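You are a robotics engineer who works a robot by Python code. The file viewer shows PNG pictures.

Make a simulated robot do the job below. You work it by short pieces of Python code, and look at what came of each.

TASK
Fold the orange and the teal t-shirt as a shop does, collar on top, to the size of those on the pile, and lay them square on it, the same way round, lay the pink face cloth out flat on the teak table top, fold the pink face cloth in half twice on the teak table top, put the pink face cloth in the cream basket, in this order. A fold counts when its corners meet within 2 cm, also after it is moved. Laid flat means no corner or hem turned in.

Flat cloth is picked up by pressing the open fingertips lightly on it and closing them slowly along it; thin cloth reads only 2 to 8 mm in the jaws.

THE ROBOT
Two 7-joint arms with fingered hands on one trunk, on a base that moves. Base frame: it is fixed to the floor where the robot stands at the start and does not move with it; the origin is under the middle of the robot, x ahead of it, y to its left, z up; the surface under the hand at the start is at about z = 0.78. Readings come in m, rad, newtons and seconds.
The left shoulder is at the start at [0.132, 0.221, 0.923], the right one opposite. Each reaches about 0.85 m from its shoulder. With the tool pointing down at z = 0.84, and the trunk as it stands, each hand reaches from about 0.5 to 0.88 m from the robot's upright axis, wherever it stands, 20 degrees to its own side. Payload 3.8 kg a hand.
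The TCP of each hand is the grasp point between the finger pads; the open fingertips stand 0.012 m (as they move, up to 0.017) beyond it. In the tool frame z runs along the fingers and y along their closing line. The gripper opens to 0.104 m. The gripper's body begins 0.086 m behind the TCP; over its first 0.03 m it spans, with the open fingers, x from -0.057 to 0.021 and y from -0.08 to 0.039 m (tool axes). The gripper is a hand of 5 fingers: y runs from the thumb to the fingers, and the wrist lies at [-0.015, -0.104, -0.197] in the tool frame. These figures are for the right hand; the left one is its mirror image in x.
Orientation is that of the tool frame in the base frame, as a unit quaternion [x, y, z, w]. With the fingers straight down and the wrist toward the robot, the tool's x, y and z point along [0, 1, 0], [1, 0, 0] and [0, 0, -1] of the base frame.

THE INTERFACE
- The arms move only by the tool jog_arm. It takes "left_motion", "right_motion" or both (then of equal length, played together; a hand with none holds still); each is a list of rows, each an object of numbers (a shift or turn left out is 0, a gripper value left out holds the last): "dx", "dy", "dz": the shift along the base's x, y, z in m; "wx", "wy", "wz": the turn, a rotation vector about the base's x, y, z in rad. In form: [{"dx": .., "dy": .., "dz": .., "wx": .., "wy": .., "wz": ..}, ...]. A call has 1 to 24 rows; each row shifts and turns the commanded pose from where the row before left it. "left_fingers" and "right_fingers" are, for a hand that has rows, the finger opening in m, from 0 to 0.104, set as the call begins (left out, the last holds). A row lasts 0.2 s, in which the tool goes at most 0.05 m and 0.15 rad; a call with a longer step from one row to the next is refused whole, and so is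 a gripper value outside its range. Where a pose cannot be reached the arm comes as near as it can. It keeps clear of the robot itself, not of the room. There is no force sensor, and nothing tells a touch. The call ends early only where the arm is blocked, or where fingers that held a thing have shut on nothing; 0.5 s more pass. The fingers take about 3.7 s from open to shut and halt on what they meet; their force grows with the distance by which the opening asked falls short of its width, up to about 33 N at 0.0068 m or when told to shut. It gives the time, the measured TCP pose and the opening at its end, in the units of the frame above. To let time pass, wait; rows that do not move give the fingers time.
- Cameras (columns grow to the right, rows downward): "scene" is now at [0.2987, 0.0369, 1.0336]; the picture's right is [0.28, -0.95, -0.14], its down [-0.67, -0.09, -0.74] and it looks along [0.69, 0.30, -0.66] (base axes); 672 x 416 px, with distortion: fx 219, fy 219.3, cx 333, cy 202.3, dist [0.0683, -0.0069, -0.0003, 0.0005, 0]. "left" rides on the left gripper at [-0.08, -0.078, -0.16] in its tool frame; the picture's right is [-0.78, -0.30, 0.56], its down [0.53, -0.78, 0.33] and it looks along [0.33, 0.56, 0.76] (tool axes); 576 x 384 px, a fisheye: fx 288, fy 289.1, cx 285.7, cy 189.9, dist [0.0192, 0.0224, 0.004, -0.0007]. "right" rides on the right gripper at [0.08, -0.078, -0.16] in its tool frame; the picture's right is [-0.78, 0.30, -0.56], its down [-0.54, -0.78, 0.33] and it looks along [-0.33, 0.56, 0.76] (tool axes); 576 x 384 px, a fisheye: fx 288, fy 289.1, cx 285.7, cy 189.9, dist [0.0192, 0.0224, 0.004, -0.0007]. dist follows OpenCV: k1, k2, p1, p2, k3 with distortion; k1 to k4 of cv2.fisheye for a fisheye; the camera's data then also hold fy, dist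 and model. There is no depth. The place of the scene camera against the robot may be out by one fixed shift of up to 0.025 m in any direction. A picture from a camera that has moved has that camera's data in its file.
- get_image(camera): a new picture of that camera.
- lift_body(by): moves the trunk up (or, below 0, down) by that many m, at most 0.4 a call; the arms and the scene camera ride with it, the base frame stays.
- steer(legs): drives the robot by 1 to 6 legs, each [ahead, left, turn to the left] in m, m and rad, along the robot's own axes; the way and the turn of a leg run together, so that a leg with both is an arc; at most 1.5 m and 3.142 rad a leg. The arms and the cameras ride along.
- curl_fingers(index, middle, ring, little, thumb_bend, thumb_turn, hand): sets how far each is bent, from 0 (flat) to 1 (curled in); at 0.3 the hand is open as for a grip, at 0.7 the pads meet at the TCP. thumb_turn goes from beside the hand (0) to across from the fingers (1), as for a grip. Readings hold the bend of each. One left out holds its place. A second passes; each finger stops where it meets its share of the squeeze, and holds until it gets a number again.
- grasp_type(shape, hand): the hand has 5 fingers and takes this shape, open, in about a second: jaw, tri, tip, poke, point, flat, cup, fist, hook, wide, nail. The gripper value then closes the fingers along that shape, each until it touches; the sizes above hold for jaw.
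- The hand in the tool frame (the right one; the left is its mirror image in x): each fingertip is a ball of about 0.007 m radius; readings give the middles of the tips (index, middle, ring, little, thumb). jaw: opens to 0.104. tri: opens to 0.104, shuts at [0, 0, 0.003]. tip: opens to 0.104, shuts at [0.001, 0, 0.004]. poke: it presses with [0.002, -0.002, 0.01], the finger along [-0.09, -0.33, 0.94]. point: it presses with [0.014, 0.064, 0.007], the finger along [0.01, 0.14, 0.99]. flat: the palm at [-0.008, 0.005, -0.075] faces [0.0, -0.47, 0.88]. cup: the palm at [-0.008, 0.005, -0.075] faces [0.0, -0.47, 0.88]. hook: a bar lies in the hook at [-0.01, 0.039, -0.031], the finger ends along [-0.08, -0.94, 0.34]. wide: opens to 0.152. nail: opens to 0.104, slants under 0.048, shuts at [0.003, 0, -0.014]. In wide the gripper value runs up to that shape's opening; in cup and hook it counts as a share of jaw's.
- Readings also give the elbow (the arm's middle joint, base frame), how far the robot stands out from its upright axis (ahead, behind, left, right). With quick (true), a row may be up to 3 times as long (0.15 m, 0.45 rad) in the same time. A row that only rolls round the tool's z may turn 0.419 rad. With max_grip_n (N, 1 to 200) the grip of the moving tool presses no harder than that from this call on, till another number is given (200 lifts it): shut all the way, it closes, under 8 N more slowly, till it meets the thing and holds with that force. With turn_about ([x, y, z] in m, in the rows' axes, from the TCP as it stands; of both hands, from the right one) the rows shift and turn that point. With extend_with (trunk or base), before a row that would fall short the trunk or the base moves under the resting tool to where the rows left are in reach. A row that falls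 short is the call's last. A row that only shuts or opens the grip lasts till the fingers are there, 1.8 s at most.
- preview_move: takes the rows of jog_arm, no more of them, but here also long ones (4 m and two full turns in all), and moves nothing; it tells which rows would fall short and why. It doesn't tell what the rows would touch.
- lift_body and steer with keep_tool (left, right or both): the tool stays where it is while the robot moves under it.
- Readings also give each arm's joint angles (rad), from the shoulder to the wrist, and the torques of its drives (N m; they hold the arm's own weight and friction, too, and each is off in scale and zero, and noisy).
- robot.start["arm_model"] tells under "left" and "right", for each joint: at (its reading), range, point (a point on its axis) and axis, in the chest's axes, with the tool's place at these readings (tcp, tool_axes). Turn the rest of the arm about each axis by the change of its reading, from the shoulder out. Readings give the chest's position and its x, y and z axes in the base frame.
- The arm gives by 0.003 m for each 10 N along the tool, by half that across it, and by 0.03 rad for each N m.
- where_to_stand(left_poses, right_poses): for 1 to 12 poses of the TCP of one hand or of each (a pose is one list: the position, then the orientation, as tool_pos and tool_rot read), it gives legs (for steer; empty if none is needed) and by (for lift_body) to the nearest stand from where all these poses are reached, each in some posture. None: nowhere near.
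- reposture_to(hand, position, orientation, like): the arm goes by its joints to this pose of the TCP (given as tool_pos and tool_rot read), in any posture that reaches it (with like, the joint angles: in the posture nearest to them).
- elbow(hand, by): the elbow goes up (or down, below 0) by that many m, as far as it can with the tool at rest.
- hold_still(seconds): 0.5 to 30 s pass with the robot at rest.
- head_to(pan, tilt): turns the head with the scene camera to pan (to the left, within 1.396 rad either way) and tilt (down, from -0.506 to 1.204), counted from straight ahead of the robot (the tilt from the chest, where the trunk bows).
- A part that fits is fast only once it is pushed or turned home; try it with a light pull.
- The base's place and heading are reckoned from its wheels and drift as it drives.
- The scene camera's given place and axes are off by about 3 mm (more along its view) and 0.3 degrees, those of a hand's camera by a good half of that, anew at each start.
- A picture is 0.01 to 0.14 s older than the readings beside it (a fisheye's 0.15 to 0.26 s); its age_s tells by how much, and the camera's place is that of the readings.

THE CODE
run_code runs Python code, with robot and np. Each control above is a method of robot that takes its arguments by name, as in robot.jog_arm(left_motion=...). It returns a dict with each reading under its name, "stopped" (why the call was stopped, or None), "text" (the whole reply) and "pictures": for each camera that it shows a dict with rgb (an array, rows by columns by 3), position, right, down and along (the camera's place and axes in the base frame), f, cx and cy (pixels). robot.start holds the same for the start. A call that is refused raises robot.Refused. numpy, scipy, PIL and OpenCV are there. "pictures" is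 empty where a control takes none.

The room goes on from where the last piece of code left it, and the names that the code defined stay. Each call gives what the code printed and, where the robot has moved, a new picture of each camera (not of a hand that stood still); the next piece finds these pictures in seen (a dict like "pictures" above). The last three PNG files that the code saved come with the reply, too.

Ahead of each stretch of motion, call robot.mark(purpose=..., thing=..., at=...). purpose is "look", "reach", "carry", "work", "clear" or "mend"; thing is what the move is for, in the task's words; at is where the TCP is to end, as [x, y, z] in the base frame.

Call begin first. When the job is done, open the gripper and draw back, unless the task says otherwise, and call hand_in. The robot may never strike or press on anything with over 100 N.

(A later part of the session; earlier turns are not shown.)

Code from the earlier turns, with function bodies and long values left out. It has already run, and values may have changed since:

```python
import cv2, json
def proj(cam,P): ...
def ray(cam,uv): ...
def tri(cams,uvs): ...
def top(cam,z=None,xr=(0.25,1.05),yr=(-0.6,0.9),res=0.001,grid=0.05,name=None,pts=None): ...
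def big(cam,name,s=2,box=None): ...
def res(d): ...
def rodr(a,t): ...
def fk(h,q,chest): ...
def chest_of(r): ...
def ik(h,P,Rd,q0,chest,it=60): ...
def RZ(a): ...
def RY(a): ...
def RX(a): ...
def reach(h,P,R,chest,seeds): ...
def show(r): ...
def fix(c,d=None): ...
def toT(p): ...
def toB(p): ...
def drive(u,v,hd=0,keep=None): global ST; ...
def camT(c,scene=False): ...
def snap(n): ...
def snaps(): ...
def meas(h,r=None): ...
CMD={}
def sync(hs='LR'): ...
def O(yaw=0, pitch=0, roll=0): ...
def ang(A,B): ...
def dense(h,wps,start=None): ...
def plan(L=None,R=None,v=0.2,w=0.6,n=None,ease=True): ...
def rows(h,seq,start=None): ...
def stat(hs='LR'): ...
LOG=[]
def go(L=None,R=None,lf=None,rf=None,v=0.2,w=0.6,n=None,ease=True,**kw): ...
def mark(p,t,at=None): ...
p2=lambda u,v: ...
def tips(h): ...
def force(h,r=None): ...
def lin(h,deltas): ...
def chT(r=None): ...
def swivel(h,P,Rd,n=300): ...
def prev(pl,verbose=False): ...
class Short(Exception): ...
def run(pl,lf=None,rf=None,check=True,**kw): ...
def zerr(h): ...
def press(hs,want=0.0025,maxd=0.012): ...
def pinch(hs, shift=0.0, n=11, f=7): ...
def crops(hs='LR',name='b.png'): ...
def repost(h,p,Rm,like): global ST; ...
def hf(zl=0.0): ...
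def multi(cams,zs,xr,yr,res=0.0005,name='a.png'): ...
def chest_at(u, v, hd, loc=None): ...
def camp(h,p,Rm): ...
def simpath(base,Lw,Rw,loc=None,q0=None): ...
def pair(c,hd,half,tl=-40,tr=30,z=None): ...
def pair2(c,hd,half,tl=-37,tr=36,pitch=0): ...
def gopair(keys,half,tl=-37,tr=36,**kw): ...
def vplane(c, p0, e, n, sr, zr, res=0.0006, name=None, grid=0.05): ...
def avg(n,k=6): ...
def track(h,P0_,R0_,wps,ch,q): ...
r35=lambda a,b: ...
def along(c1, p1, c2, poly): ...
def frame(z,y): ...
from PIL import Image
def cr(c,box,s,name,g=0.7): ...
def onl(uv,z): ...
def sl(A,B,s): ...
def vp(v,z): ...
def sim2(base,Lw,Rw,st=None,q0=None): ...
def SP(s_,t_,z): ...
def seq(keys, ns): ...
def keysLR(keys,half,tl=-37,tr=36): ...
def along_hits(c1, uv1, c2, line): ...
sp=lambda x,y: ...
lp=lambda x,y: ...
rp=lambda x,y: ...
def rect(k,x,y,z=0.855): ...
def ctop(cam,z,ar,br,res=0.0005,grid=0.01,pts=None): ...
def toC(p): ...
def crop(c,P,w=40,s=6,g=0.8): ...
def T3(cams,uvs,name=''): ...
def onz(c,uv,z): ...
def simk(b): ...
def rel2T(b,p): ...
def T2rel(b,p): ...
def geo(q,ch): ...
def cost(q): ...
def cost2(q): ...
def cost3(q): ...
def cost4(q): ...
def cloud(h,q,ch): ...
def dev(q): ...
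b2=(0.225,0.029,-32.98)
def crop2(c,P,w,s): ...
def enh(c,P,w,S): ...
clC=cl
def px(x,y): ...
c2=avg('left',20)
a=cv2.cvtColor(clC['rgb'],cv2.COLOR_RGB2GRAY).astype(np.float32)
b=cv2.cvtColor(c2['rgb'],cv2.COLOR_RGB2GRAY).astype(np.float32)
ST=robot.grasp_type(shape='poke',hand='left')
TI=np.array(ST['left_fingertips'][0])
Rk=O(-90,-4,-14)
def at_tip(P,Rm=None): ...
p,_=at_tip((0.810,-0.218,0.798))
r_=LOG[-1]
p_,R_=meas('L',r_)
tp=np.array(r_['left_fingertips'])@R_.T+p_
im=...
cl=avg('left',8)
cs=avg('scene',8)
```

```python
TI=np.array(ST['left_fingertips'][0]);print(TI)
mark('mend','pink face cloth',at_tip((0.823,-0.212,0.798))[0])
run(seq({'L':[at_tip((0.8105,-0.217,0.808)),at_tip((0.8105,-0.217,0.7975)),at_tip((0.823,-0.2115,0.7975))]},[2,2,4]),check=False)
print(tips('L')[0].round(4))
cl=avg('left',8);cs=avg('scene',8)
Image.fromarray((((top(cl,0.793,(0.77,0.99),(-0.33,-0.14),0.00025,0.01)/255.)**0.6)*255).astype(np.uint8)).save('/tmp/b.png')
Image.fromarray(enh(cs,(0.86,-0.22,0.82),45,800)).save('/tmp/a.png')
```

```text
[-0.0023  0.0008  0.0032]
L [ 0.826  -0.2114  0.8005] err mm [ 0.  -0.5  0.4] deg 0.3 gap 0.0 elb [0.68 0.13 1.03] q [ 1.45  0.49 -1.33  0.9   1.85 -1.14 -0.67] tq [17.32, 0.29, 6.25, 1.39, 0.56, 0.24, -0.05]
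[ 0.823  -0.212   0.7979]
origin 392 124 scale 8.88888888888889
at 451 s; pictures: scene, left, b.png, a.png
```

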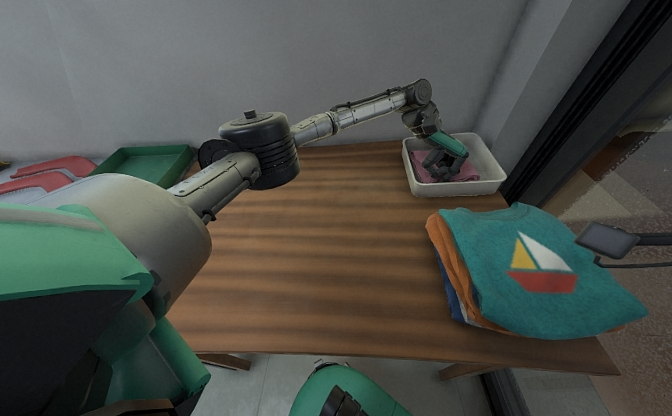

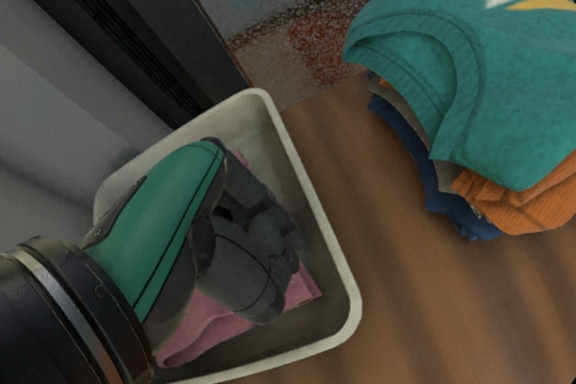

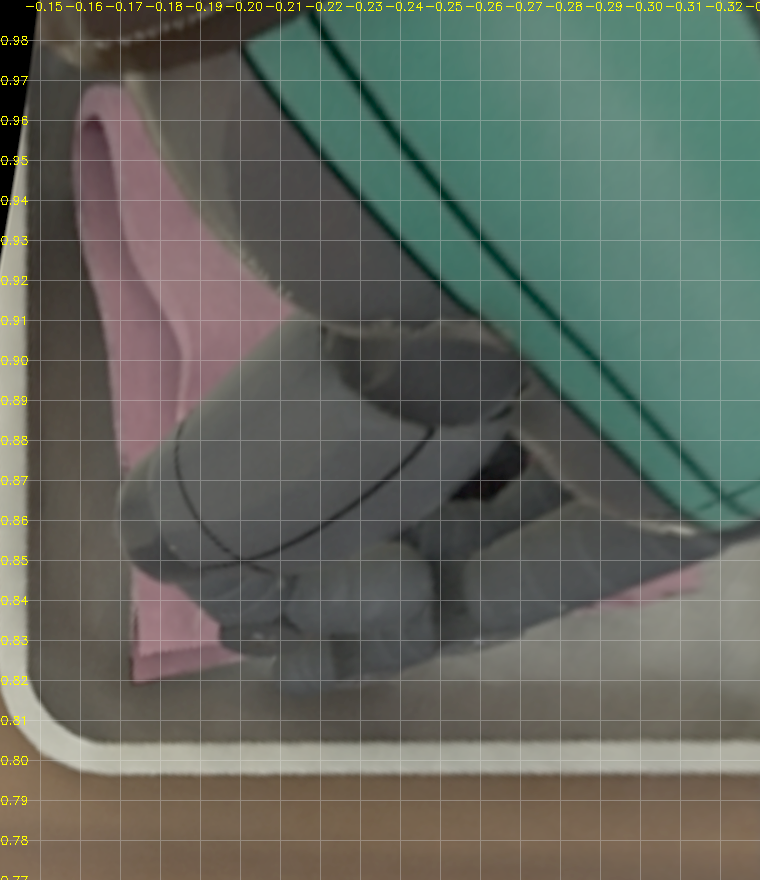

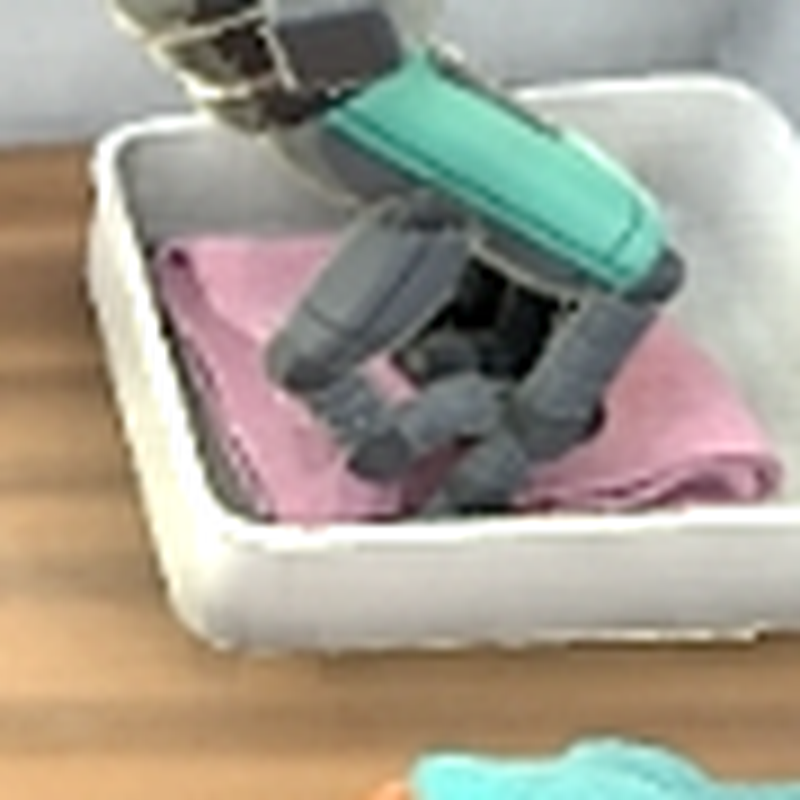

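```python
mark('clear','pink face cloth',(0.897,-0.213,0.845))
run(seq({'L':[at_tip((0.818,-0.2125,0.799)),at_tip((0.818,-0.2125,0.822)),((0.897,-0.213,0.842),O(-90,19,4))]},[2,2,5]))
cD=avg('left',20)
Image.fromarray(enh(cD,(0.835,-0.18,0.79),45,900)).save('/tmp/a.png')
Image.fromarray((((top(cD,0.79,(0.79,0.99),(-0.33,-0.14),0.00025,0.01)/255.)**0.6)*255).astype(np.uint8)).save('/tmp/b.png')
print(cD['position'])
```

```text
L [ 0.8966 -0.2141  0.8431] err mm [-0.4 -1.1  1.1] deg 0.3 gap 0.0 elb [0.68 0.19 1.02] q [ 1.32  0.68 -1.14  1.09  1.92 -0.78 -0.99] tq [15.76, 2.38, 7.15, 2.35, 0.59, 0.65, -0.03]
origin 375 226 scale 10.0
[ 0.80464904 -0.09065991  0.9625    ]
at 453 s; pictures: scene, left, a.png, b.png
```

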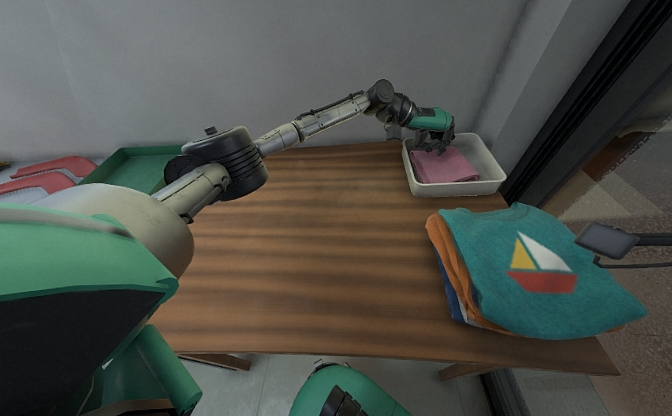

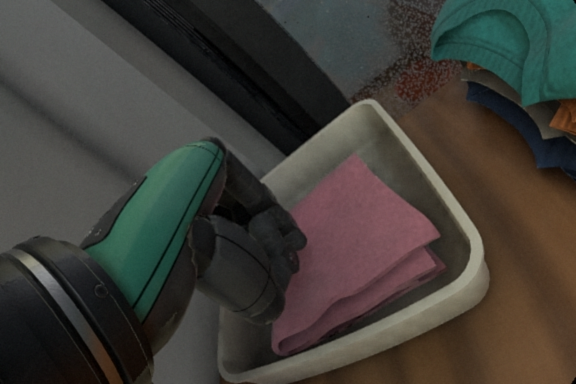

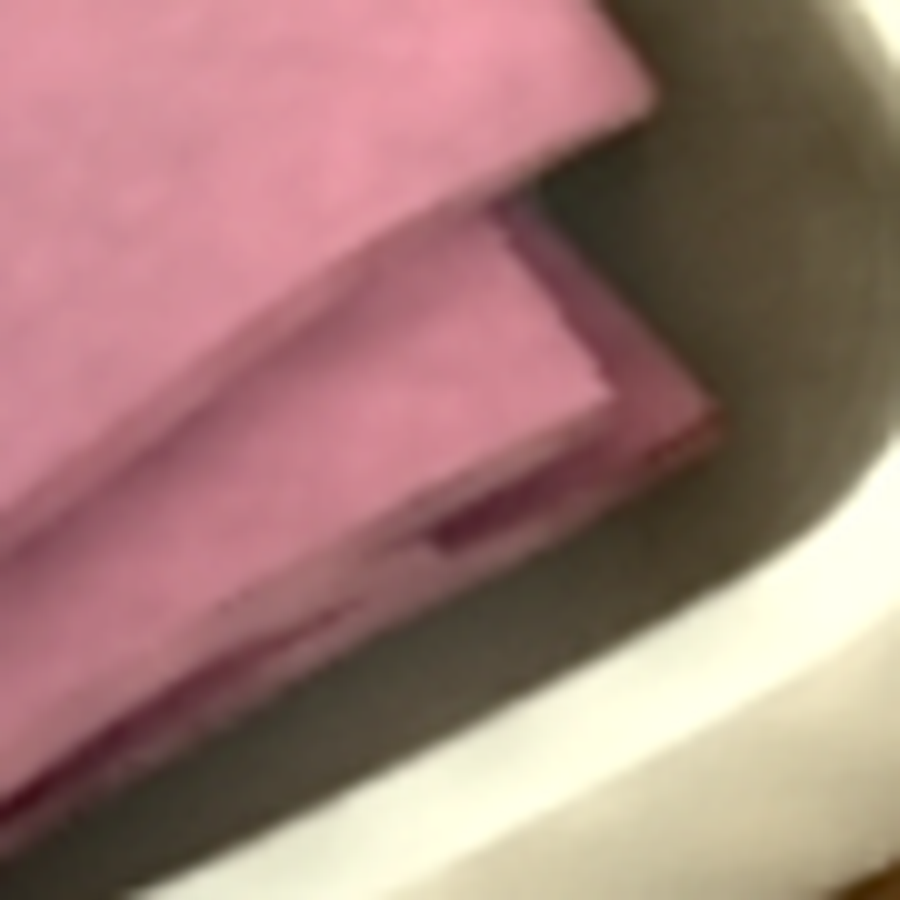

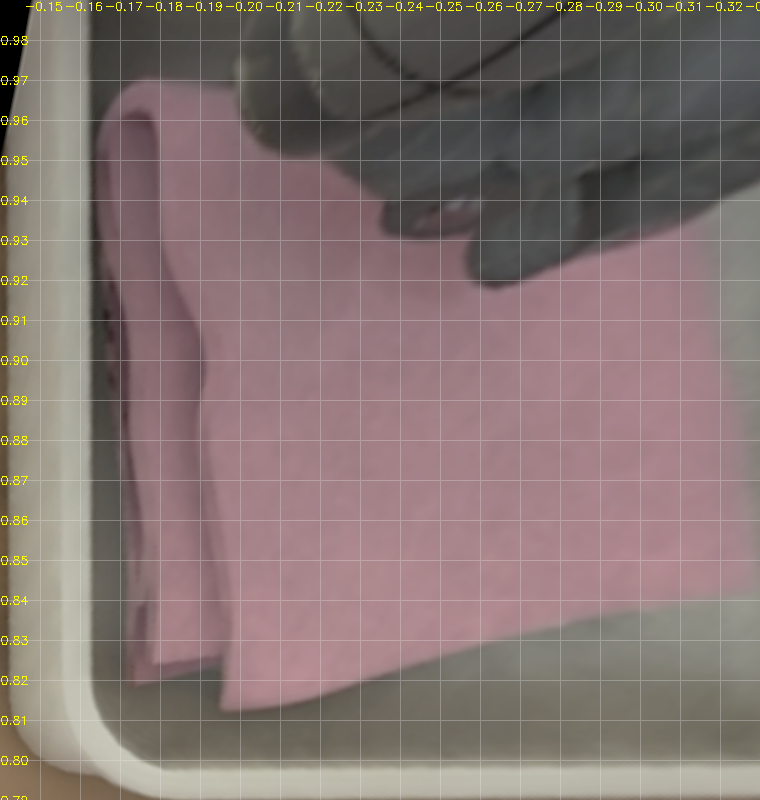

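```python
mark('mend','pink face cloth',(0.891,-0.283,0.797))
ST=robot.grasp_type(shape='jaw',hand='left');print(ST['stopped'],ST['left_fingertips'],ST['left_finger_gap']);sync(['L'])
Rq=O(-81,-6,3)
print(tips('L').round(3))
go(L=[((0.892,-0.255,0.86),O(-85,5,4)),((0.890,-0.275,0.852),Rq)],lf=0.04,n=11)
tp=tips('L');print(tp.round(4))
cl=avg('left',8);cs=avg('scene',8)
Image.fromarray((((top(cl,0.794,(0.79,1.0),(-0.36,-0.14),0.0003,0.01,pts=tp)/255.)**0.6)*255).astype(np.uint8)).save('/tmp/b.png')
Image.fromarray(enh(cs,(0.88,-0.26,0.83),45,800)).save('/tmp/a.png');print(cl['position'])
```

```text
None [[-0.0065, 0.057, 0.0025], [0.0113, 0.0543, 0.004], [0.0269, 0.0531, 0.0018], [0.0443, 0.0455, -0.0145], [-0.0018, -0.0565, 0.0028]] 0.0959
[[ 0.89  -0.268  0.859]
 [ 0.908 -0.266  0.857]
 [ 0.924 -0.264  0.86 ]
 [ 0.94  -0.251  0.874]
 [ 0.895 -0.161  0.821]]
L [ 0.8899 -0.2751  0.8523] err mm [-0.1 -0.1  0.3] deg 0.5 gap 0.0398 elb [0.66 0.05 1.08] q [ 1.63  0.22 -1.43  0.58  1.64 -1.04 -0.58] tq [19.02, -0.41, 4.77, 0.79, 0.32, 0.48, -0.03]
[[ 0.8884 -0.3018  0.8455]
 [ 0.9049 -0.2997  0.8459]
 [ 0.9205 -0.2987  0.8516]
 [ 0.9364 -0.2996  0.8636]
 [ 0.8855 -0.2478  0.8519]]
origin 407 115 scale 8.88888888888889
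[ 0.79104756 -0.22984069  1.0147    ]
at 457 s; pictures: scene, left, b.png, a.png
```

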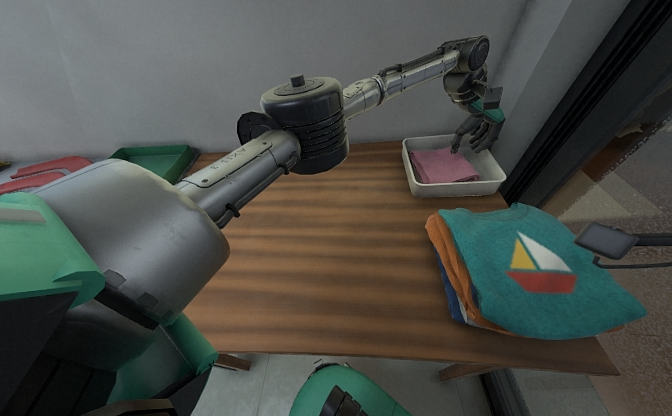

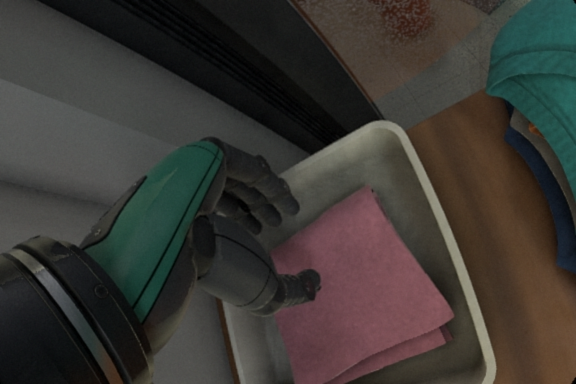

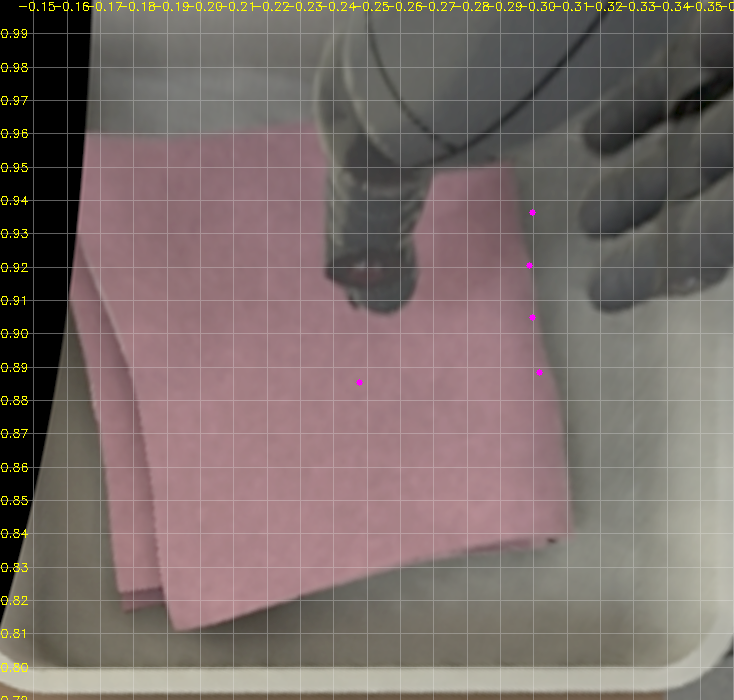

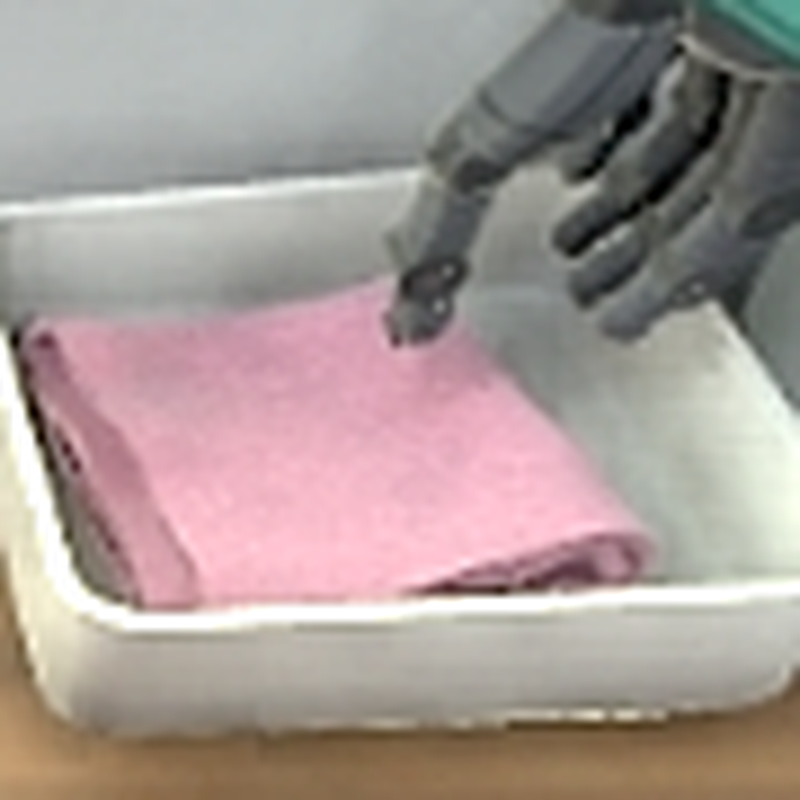

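```python
Rq=O(-81,-7,5)
mark('mend','pink face cloth',(0.889,-0.2845,0.796))
run(seq({'L':[((0.889,-0.2845,0.825),Rq),((0.889,-0.2845,0.803),Rq),((0.889,-0.2845,0.7965),Rq)]},[3,2,2]))
press('L',want=0.0022,maxd=0.004)
tp=tips('L');print(tp.round(4))
cl=avg('left',4);cs=avg('scene',6)
Image.fromarray(np.hstack([enh(cl,(0.87,-0.27,0.79),110,700),enh(cs,(0.88,-0.26,0.81),45,700)])).save('/tmp/a.png')
```

```text
L [ 0.889  -0.285   0.7989] err mm [ 0.  -0.5  2.4] deg 0.3 gap 0.0398 elb [0.64 0.02 1.06] q [ 1.56  0.07 -1.41  0.34  1.62 -0.96 -0.7 ] tq [16.26, -0.95, 2.31, 0.73, 0.14, 0.27, -0.08]
L [ 0.889  -0.285   0.7989] err mm [ 0.  -0.5  2.4] deg 0.3 gap 0.0398 elb [0.64 0.02 1.06] q [ 1.56  0.07 -1.41  0.34  1.62 -0.96 -0.7 ] tq [16.26, -0.95, 2.31, 0.73, 0.14, 0.27, -0.08]
[[ 0.8877 -0.3116  0.7916]
 [ 0.9042 -0.3095  0.7925]
 [ 0.9197 -0.3086  0.7987]
 [ 0.9351 -0.3098  0.8112]
 [ 0.8847 -0.2582  0.7988]]
origin 216 146 scale 3.1818181818181817
origin 405 121 scale 7.777777777777778
at 459 s; pictures: scene, left, a.png
```

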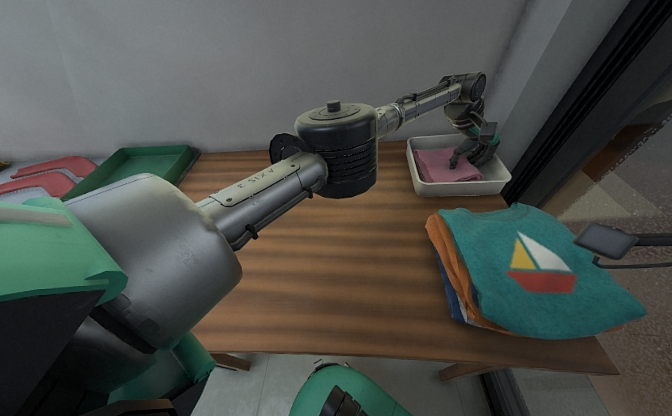

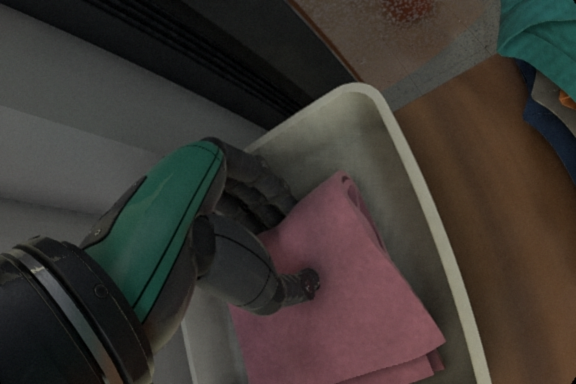

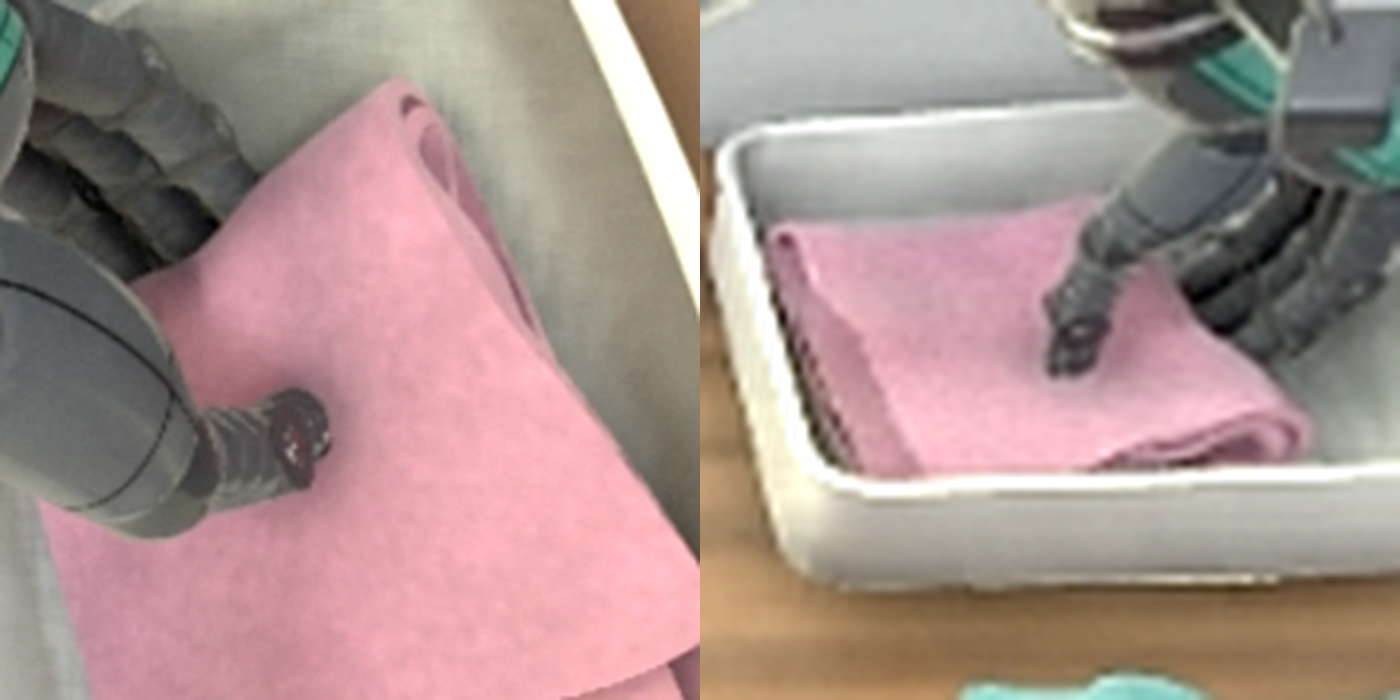

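```python
p0=CMD['L'][0].copy();e=np.array([-0.156,0.988,0])
mark('mend','pink face cloth',p0+0.014*e)
ks=[(p0+e*0.014*k/8+[0,0,0.002*k/8],Rq) for k in range(1,9)];ks+=[ks[-1]]*4
run({'L':ks},lf=0,max_grip_n=8,check=False)
print(ST['left_fingertips'])
p1=CMD['L'][0].copy()
mark('mend','pink face cloth',(0.888,-0.252,0.848))
run(seq({'L':[(p1+[0,0,0.007],Rq),(p1+[0,0.002,0.02],O(-82,-4,5)),((0.888,-0.254,0.848),O(-84,3,4))]},[2,2,4]),check=False)
print(ST['left_fingertips'])
cl=avg('left',6);cs=avg('scene',6)
Image.fromarray(np.hstack([enh(cl,(0.86,-0.23,0.81),90,700),enh(cs,(0.88,-0.24,0.82),45,700)])).save('/tmp/a.png')
```

```text
L [ 0.8862 -0.2711  0.8012] err mm [-0.6 -0.4  2.7] deg 0.5 gap 0.002 elb [0.66 0.05 1.05] q [ 1.55  0.22 -1.44  0.6   1.58 -0.96 -0.57] tq [15.82, 0.39, 3.5, 0.64, 0.03, 0.37, 0.01]
[[-0.0063, 0.0071, 0.0053], [0.0109, 0.0049, 0.0045], [0.0278, 0.0006, 0.0004], [0.0431, 0.0014, -0.0125], [0.0014, -0.0203, 0.0036]]
L [ 0.8871 -0.2539  0.8487] err mm [-0.9  0.1  0.7] deg 0.5 gap 0.0013 elb [0.68 0.13 1.06] q [ 1.56  0.48 -1.41  0.95  1.67 -0.88 -0.57] tq [17.22, 0.33, 6.82, 1.01, 0.33, 0.74, -0.03]
[[-0.0063, 0.0071, 0.0053], [0.0109, 0.0049, 0.0045], [0.0275, 0.0014, 0.0006], [0.0431, 0.0014, -0.0125], [0.0001, -0.0189, 0.0036]]
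origin 270 178 scale 3.888888888888889
origin 398 119 scale 7.777777777777778
at 464 s; pictures: scene, left, a.png
```

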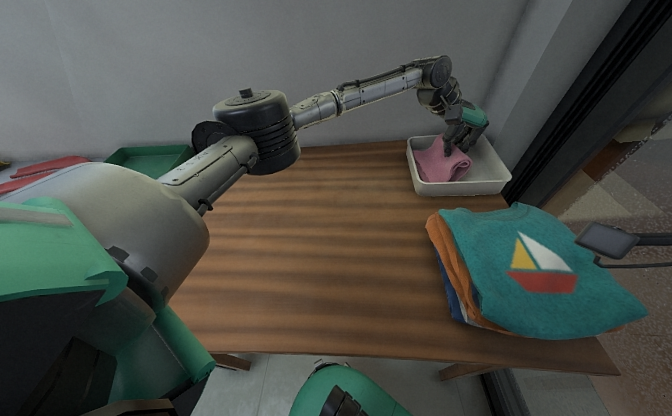

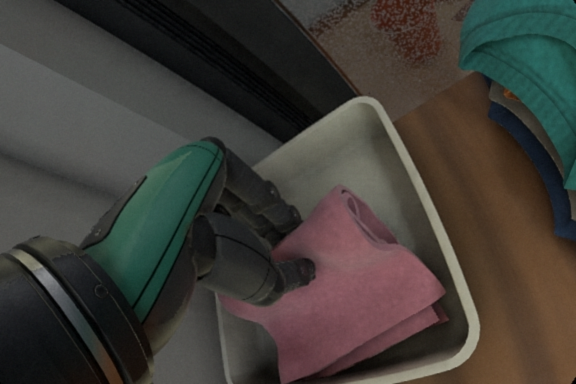

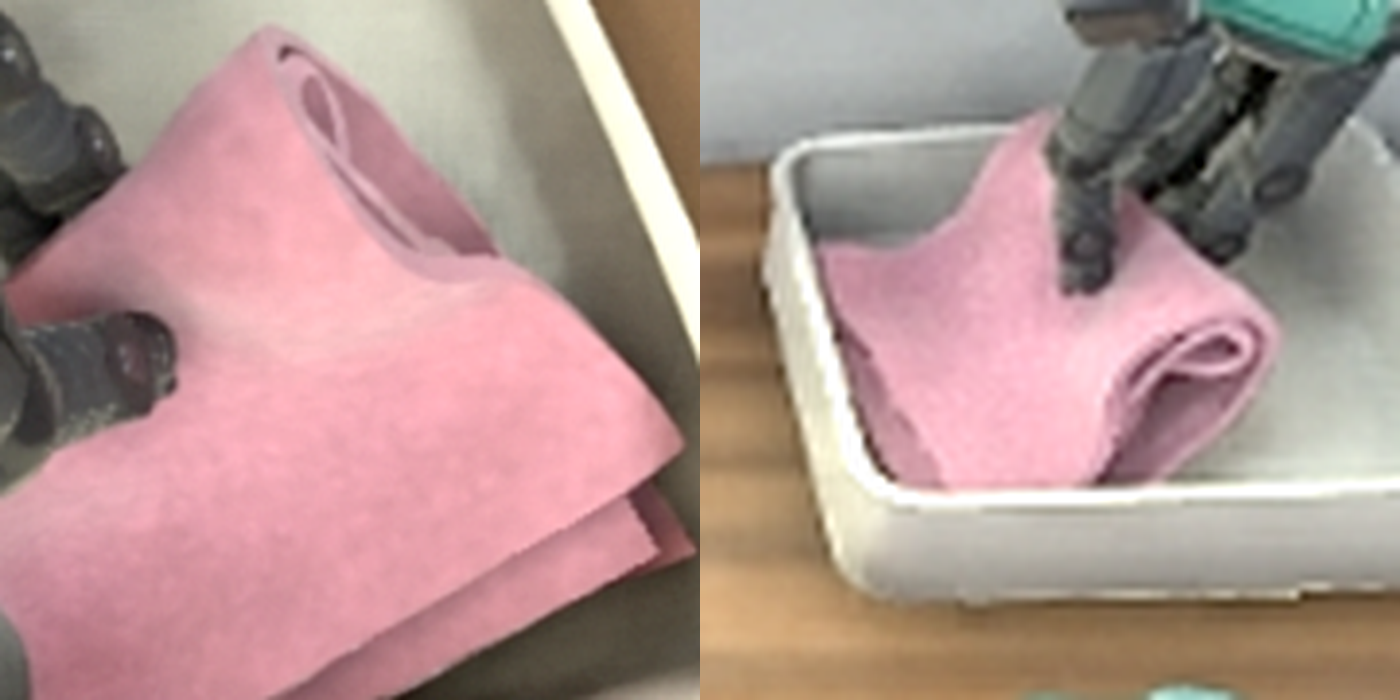

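```python
mark('mend','pink face cloth',(0.892,-0.238,0.888))
run(seq({'L':[((0.892,-0.238,0.888),O(-87,10,4))]},[6]),check=False)
cl=avg('left',8);cs=avg('scene',8)
Image.fromarray(np.hstack([enh(cl,(0.85,-0.22,0.82),80,800),enh(cs,(0.88,-0.23,0.84),45,800)])).save('/tmp/a.png')
Image.fromarray((((top(cl,0.79,(0.79,1.0),(-0.33,-0.14),0.0003,0.01)/255.)**0.6)*255).astype(np.uint8)).save('/tmp/b.png');print(cl['position'])
```

```text
L [ 0.8914 -0.2374  0.8882] err mm [-0.6  0.6  0.2] deg 0.3 gap 0.0009 elb [0.69 0.16 1.06] q [ 1.53  0.6  -1.3   1.07  1.75 -0.87 -0.67] tq [16.72, 0.14, 7.42, 1.23, 0.45, 0.69, -0.02]
origin 312 184 scale 5.0
origin 396 113 scale 8.88888888888889
[ 0.79379412 -0.14044686  1.0259    ]
at 466 s; pictures: scene, left, a.png, b.png
```

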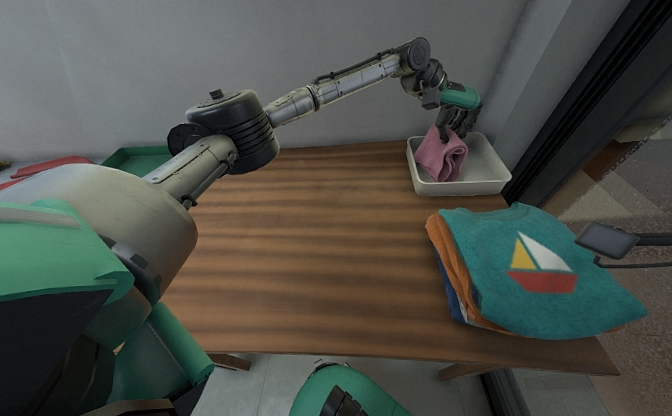

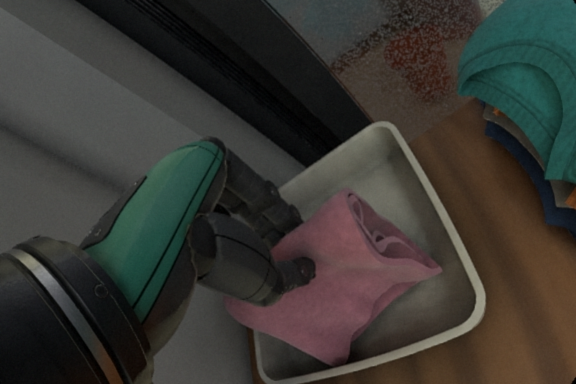

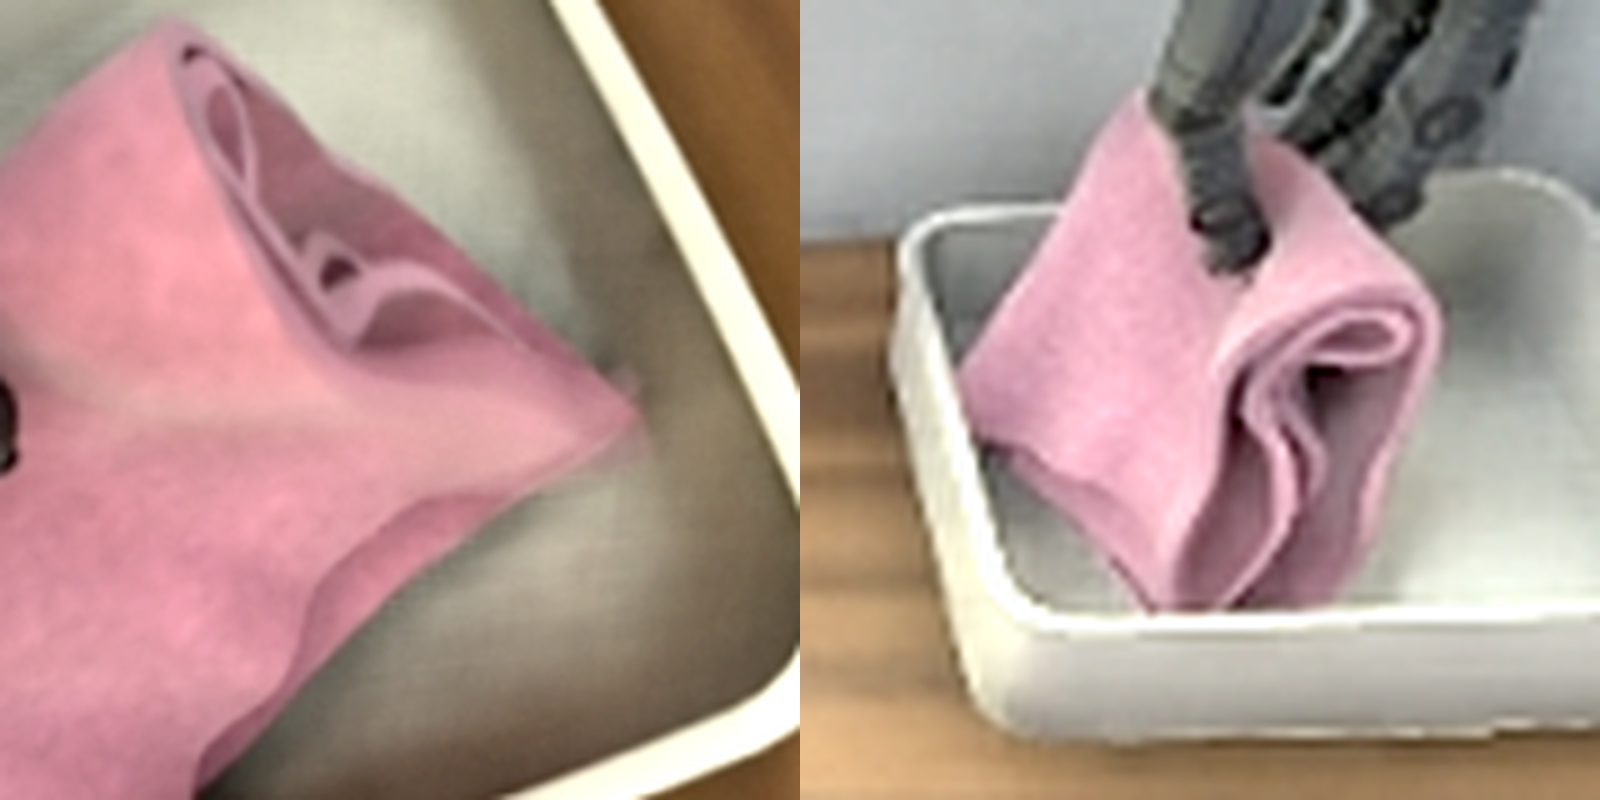

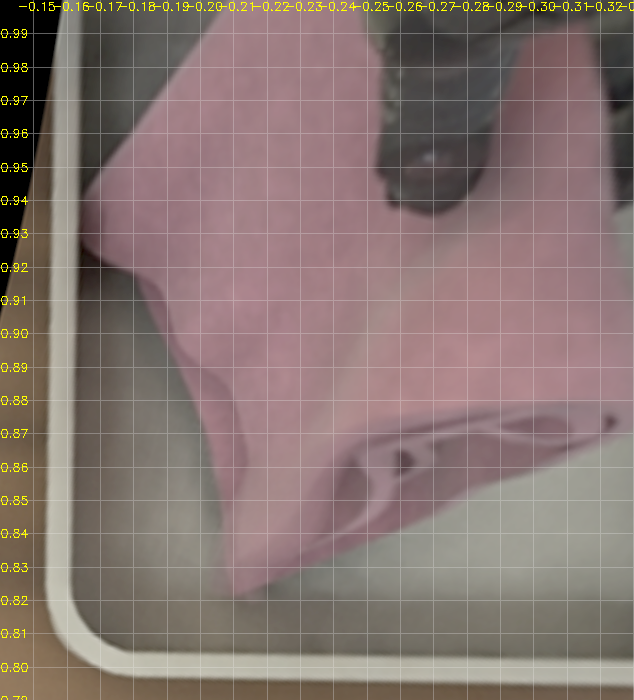

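```python
cl=avg('left',10);cs=avg('scene',10)
Image.fromarray(np.hstack([enh(cl,(0.85,-0.22,0.82),80,800),enh(cs,(0.88,-0.23,0.84),45,800)])).save('/tmp/a.png')
print(ST['t'])
```

```text
origin 312 184 scale 5.0
origin 396 113 scale 8.88888888888889
465.4
at 466 s; pictures: a.png
```

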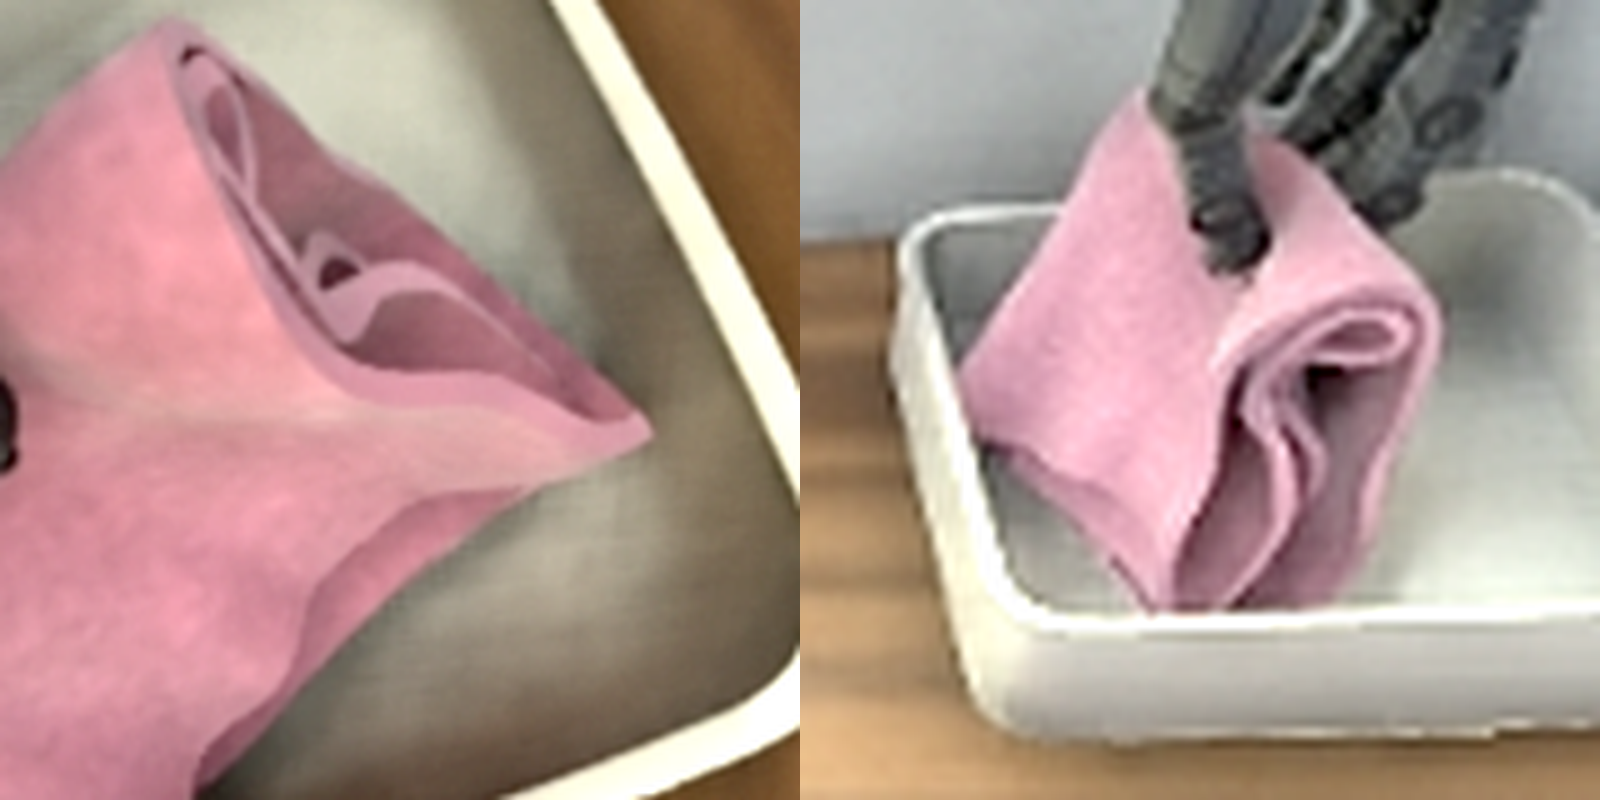

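```python
mark('mend','pink face cloth',(0.892,-0.225,0.945))
run(seq({'L':[((0.892,-0.225,0.945),O(-88,10,4))]},[5]),check=False)
ST={**ST,**robot.hold_still(seconds=1.0)}
cl=avg('left',10);cs=avg('scene',10)
Image.fromarray(np.hstack([enh(cl,(0.85,-0.22,0.87),80,800),enh(cs,(0.88,-0.225,0.885),45,800)])).save('/tmp/a.png')
```

```text
L [ 0.8912 -0.2248  0.9458] err mm [-0.8  0.2  0.8] deg 0.6 gap 0.0009 elb [0.69 0.17 1.09] q [ 1.63  0.65 -1.3   1.12  1.78 -0.97 -0.64] tq [17.15, 0.67, 7.48, 1.01, 0.36, 0.73, 0.04]
origin 309 171 scale 5.0
origin 399 98 scale 8.88888888888889
at 468 s; pictures: scene, left, a.png
```

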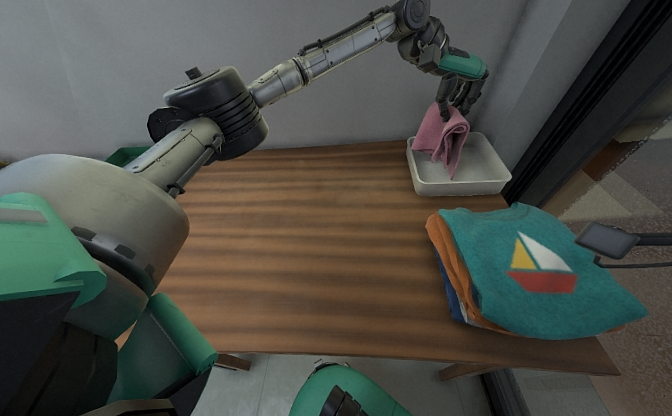

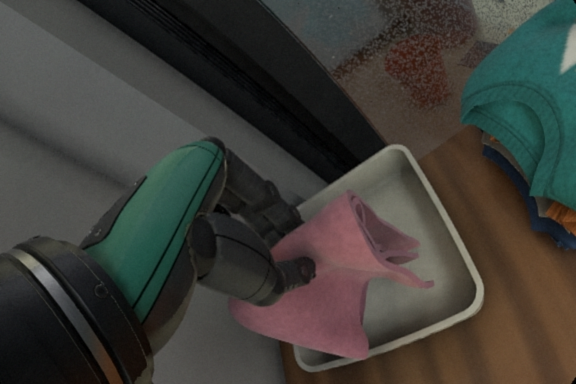

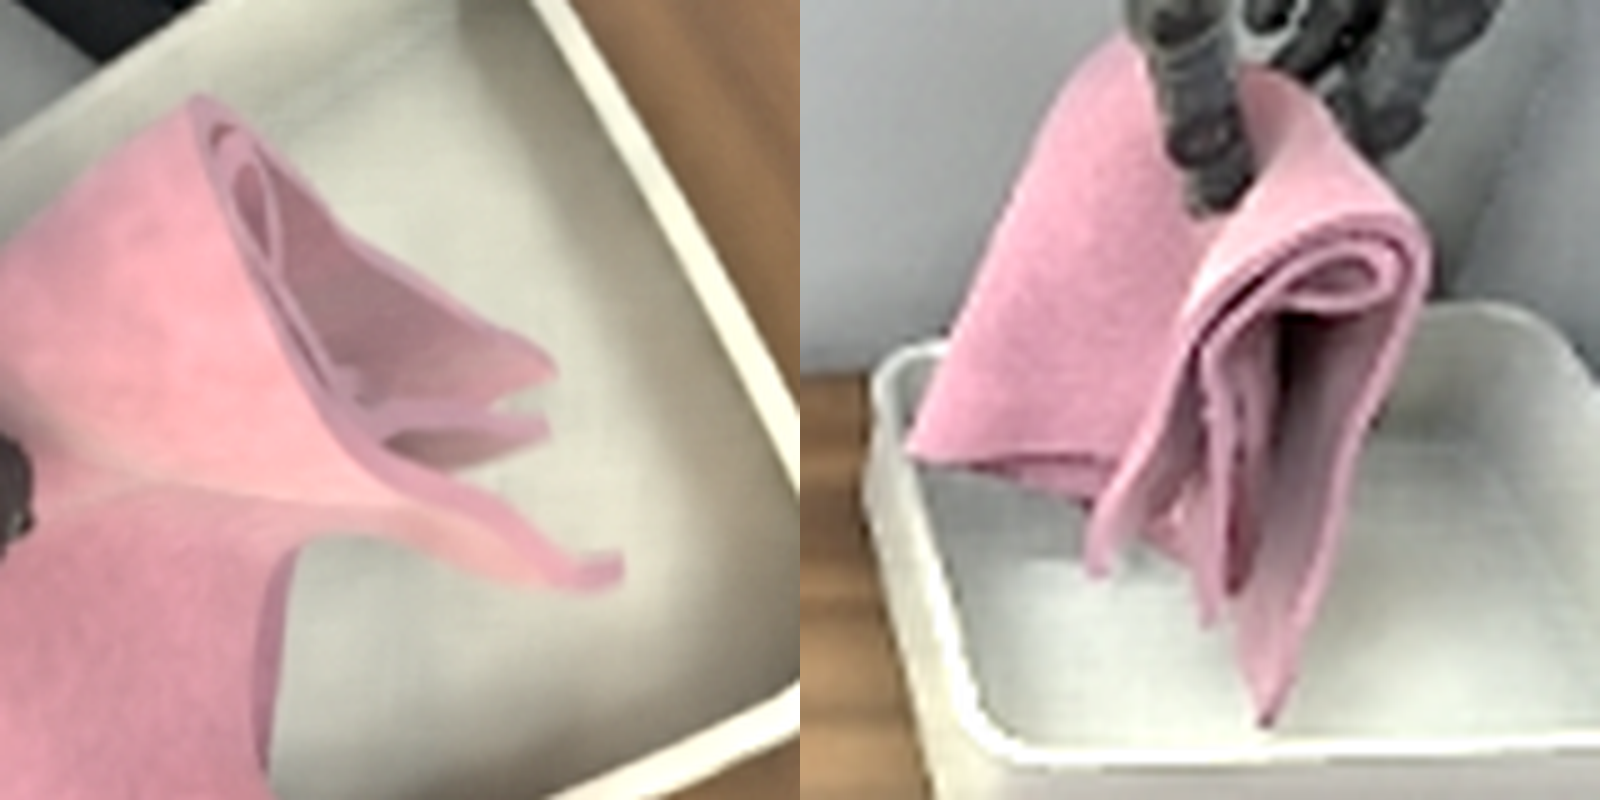

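```python
PS=-52
d_=np.array([-np.cos(np.radians(PS)),-np.sin(np.radians(PS)),0]);s_=np.array([np.cos(np.radians(PS-90)),np.sin(np.radians(PS-90)),0])
Pk=np.array([0.86,0.07,0])
Z=lambda z:np.array([0,0,z])
W=[((0.895,-0.26,0.91),O(-88,22,4)),((0.90,-0.13,0.875),O(-88,18,2)),((0.90,-0.01,0.85),O(-80,8,0)),(Pk+Z(0.81),O(PS,0)),(Pk-0.11*d_+Z(0.79),O(PS,-7)),(Pk+Z(0.89),O(PS,0)),(Pk+0.15*d_+Z(0.81),O(PS,0)),(Pk+0.2*d_+Z(0.85),O(PS,0)),
 (Pk+0.18*d_+0.05*s_+Z(0.84),O(PS-45,0)),(Pk+0.18*d_+0.05*s_+Z(0.79),O(PS-90,-5)),(Pk-0.04*d_+0.05*s_+Z(0.79),O(PS-90,-5)),(Pk-0.04*d_+Z(0.85),O(PS-45,-5)),(Pk-0.045*d_+Z(0.79),O(PS,-5)),(Pk+0.15*d_+Z(0.815),O(PS,0)),(Pk+0.17*d_+0.05*s_+Z(0.85),O(PS-45,-5)),(Pk+0.17*d_+0.05*s_+Z(0.79),O(PS-90,-12)),(Pk+0.15*d_+0.05*s_+Z(0.97),O(PS-70,0)),((0.89,-0.2,0.95),O(-90,5,4)),((0.89,-0.295,0.81),O(-90,5,5))]
_=sim2(b2,W,None)
```

```text
L 0 e0.000 m0.97(j5) elb [0.68 0.17 1.04] wr [ 0.89 -0.09  1.05] q [ 1.46  0.61 -1.19  1.07  1.89 -0.76 -0.83]
L 1 e0.000 m0.86(j5) elb [0.67 0.26 1.04] wr [0.9  0.03 1.03] q [ 1.32  0.93 -1.14  1.29  2.01 -0.85 -0.94]
L 2 e0.000 m0.90(j5) elb [0.64 0.33 1.06] wr [0.89 0.12 1.03] q [ 1.28  1.2  -1.18  1.45  1.96 -0.88 -0.82]
L 3 e0.000 m0.67(j4) elb [0.59 0.4  1.09] wr [0.81 0.16 1.01] q [ 1.23  1.5  -1.32  1.84  1.44 -0.68  0.03]
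L 4 e0.000 m1.09(j6) elb [0.66 0.29 1.05] wr [0.89 0.06 1.  ] q [ 1.34  1.03 -1.3   1.36  1.4  -0.92 -0.03]
L 5 e0.000 m0.62(j4) elb [0.59 0.4  1.11] wr [0.81 0.16 1.09] q [ 1.35  1.55 -1.22  1.9   1.53 -0.87  0.02]
L 6 e0.000 m0.36(j4) elb [0.48 0.46 1.16] wr [0.72 0.28 1.01] q [ 1.23  2.   -1.51  2.15  1.73 -0.47 -0.32]
L 7 e0.000 m0.27(j4) elb [0.42 0.46 1.17] wr [0.68 0.32 1.05] q [ 1.32  2.22 -1.53  2.24  1.93 -0.58 -0.54]
L 8 e0.000 m0.42(j4) elb [0.48 0.46 1.13] wr [0.74 0.28 1.04] q [ 1.49  1.98 -1.6   2.1   2.17 -1.   -1.28]
L 9 e0.000 m0.61(j4) elb [0.56 0.43 1.11] wr [0.79 0.22 1.  ] q [ 1.46  1.68 -1.63  1.91  2.06 -1.33 -1.83]
L 10 e0.000 m0.56(j6) elb [0.68 0.26 1.07] wr [0.92 0.05 1.  ] q [ 1.54  0.93 -1.57  1.15  2.08 -1.45 -1.78]
L 11 e0.000 m0.83(j5) elb [0.65 0.32 1.09] wr [0.91 0.12 1.06] q [ 1.63  1.19 -1.56  1.37  2.03 -1.15 -1.07]
L 12 e0.000 m0.85(j3) elb [0.64 0.35 1.09] wr [0.85 0.11 1.  ] q [ 1.61  1.28 -1.72  1.64  1.48 -0.73  0.05]
L 13 e0.000 m0.36(j4) elb [0.46 0.46 1.12] wr [0.72 0.28 1.01] q [ 1.59  2.01 -1.76  2.16  1.62 -0.62 -0.29]
L 14 e0.000 m0.40(j4) elb [0.49 0.46 1.11] wr [0.74 0.26 1.06] q [ 1.69  1.94 -1.69  2.12  1.99 -1.11 -1.09]
L 15 e0.000 m0.53(j4) elb [0.56 0.43 1.1 ] wr [0.77 0.2  1.  ] q [ 1.64  1.67 -1.77  1.98  1.9  -1.31 -1.7 ]
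L 16 e0.000 m0.41(j6) elb [0.54 0.44 1.11] wr [0.8  0.24 1.17] q [ 1.86  1.74 -1.5   1.91  2.25 -1.6  -1.32]
L 17 e0.000 m0.88(j5) elb [0.69 0.18 1.12] wr [ 0.89 -0.08  1.14] q [ 1.81  0.68 -1.58  1.12  1.99 -0.97 -0.7 ]
L 18 e0.000 m0.50(j4) elb [0.66 0.06 1.06] wr [ 0.89 -0.17  1.  ] q [ 1.57  0.23 -1.55  0.53  2.03 -0.83 -0.97]
at 468 s; pictures: none, as the robot has not moved
```

```python
mark('mend','pink face cloth',(0.90,-0.10,0.865))
go(L=[((0.893,-0.268,0.928),O(-88,22,4))],v=0.1)
go(L=[((0.895,-0.245,0.905),O(-88,22,4)),((0.897,-0.205,0.884),O(-88,22,3)),((0.899,-0.16,0.874),O(-88,20,2)),((0.90,-0.10,0.866),O(-88,16,1))],v=0.08)
cl=avg('left',6);cs=avg('scene',6)
Image.fromarray(np.hstack([enh(cl,(0.87,-0.14,0.83),100,800),enh(cs,(0.88,-0.15,0.84),50,800)])).save('/tmp/a.png')
```

```text
L [ 0.8929 -0.2681  0.9278] err mm [-0.1 -0.1 -0.2] deg 0.4 gap 0.0016 elb [0.69 0.16 1.05] q [ 1.49  0.6  -1.19  1.07  1.86 -0.78 -0.79] tq [17.06, 1.33, 7.54, 2.21, 0.53, 0.9, 0.0]
L [ 0.8994 -0.0999  0.8661] err mm [-0.6  0.1  0.1] deg 0.2 gap 0.0014 elb [0.66 0.28 1.04] q [ 1.3   0.99 -1.13  1.31  2.02 -0.89 -0.96] tq [13.58, 3.28, 7.81, 1.21, 0.6, 0.49, -0.02]
origin 240 105 scale 4.0
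origin 358 110 scale 8.0
at 473 s; pictures: scene, left, a.png
```

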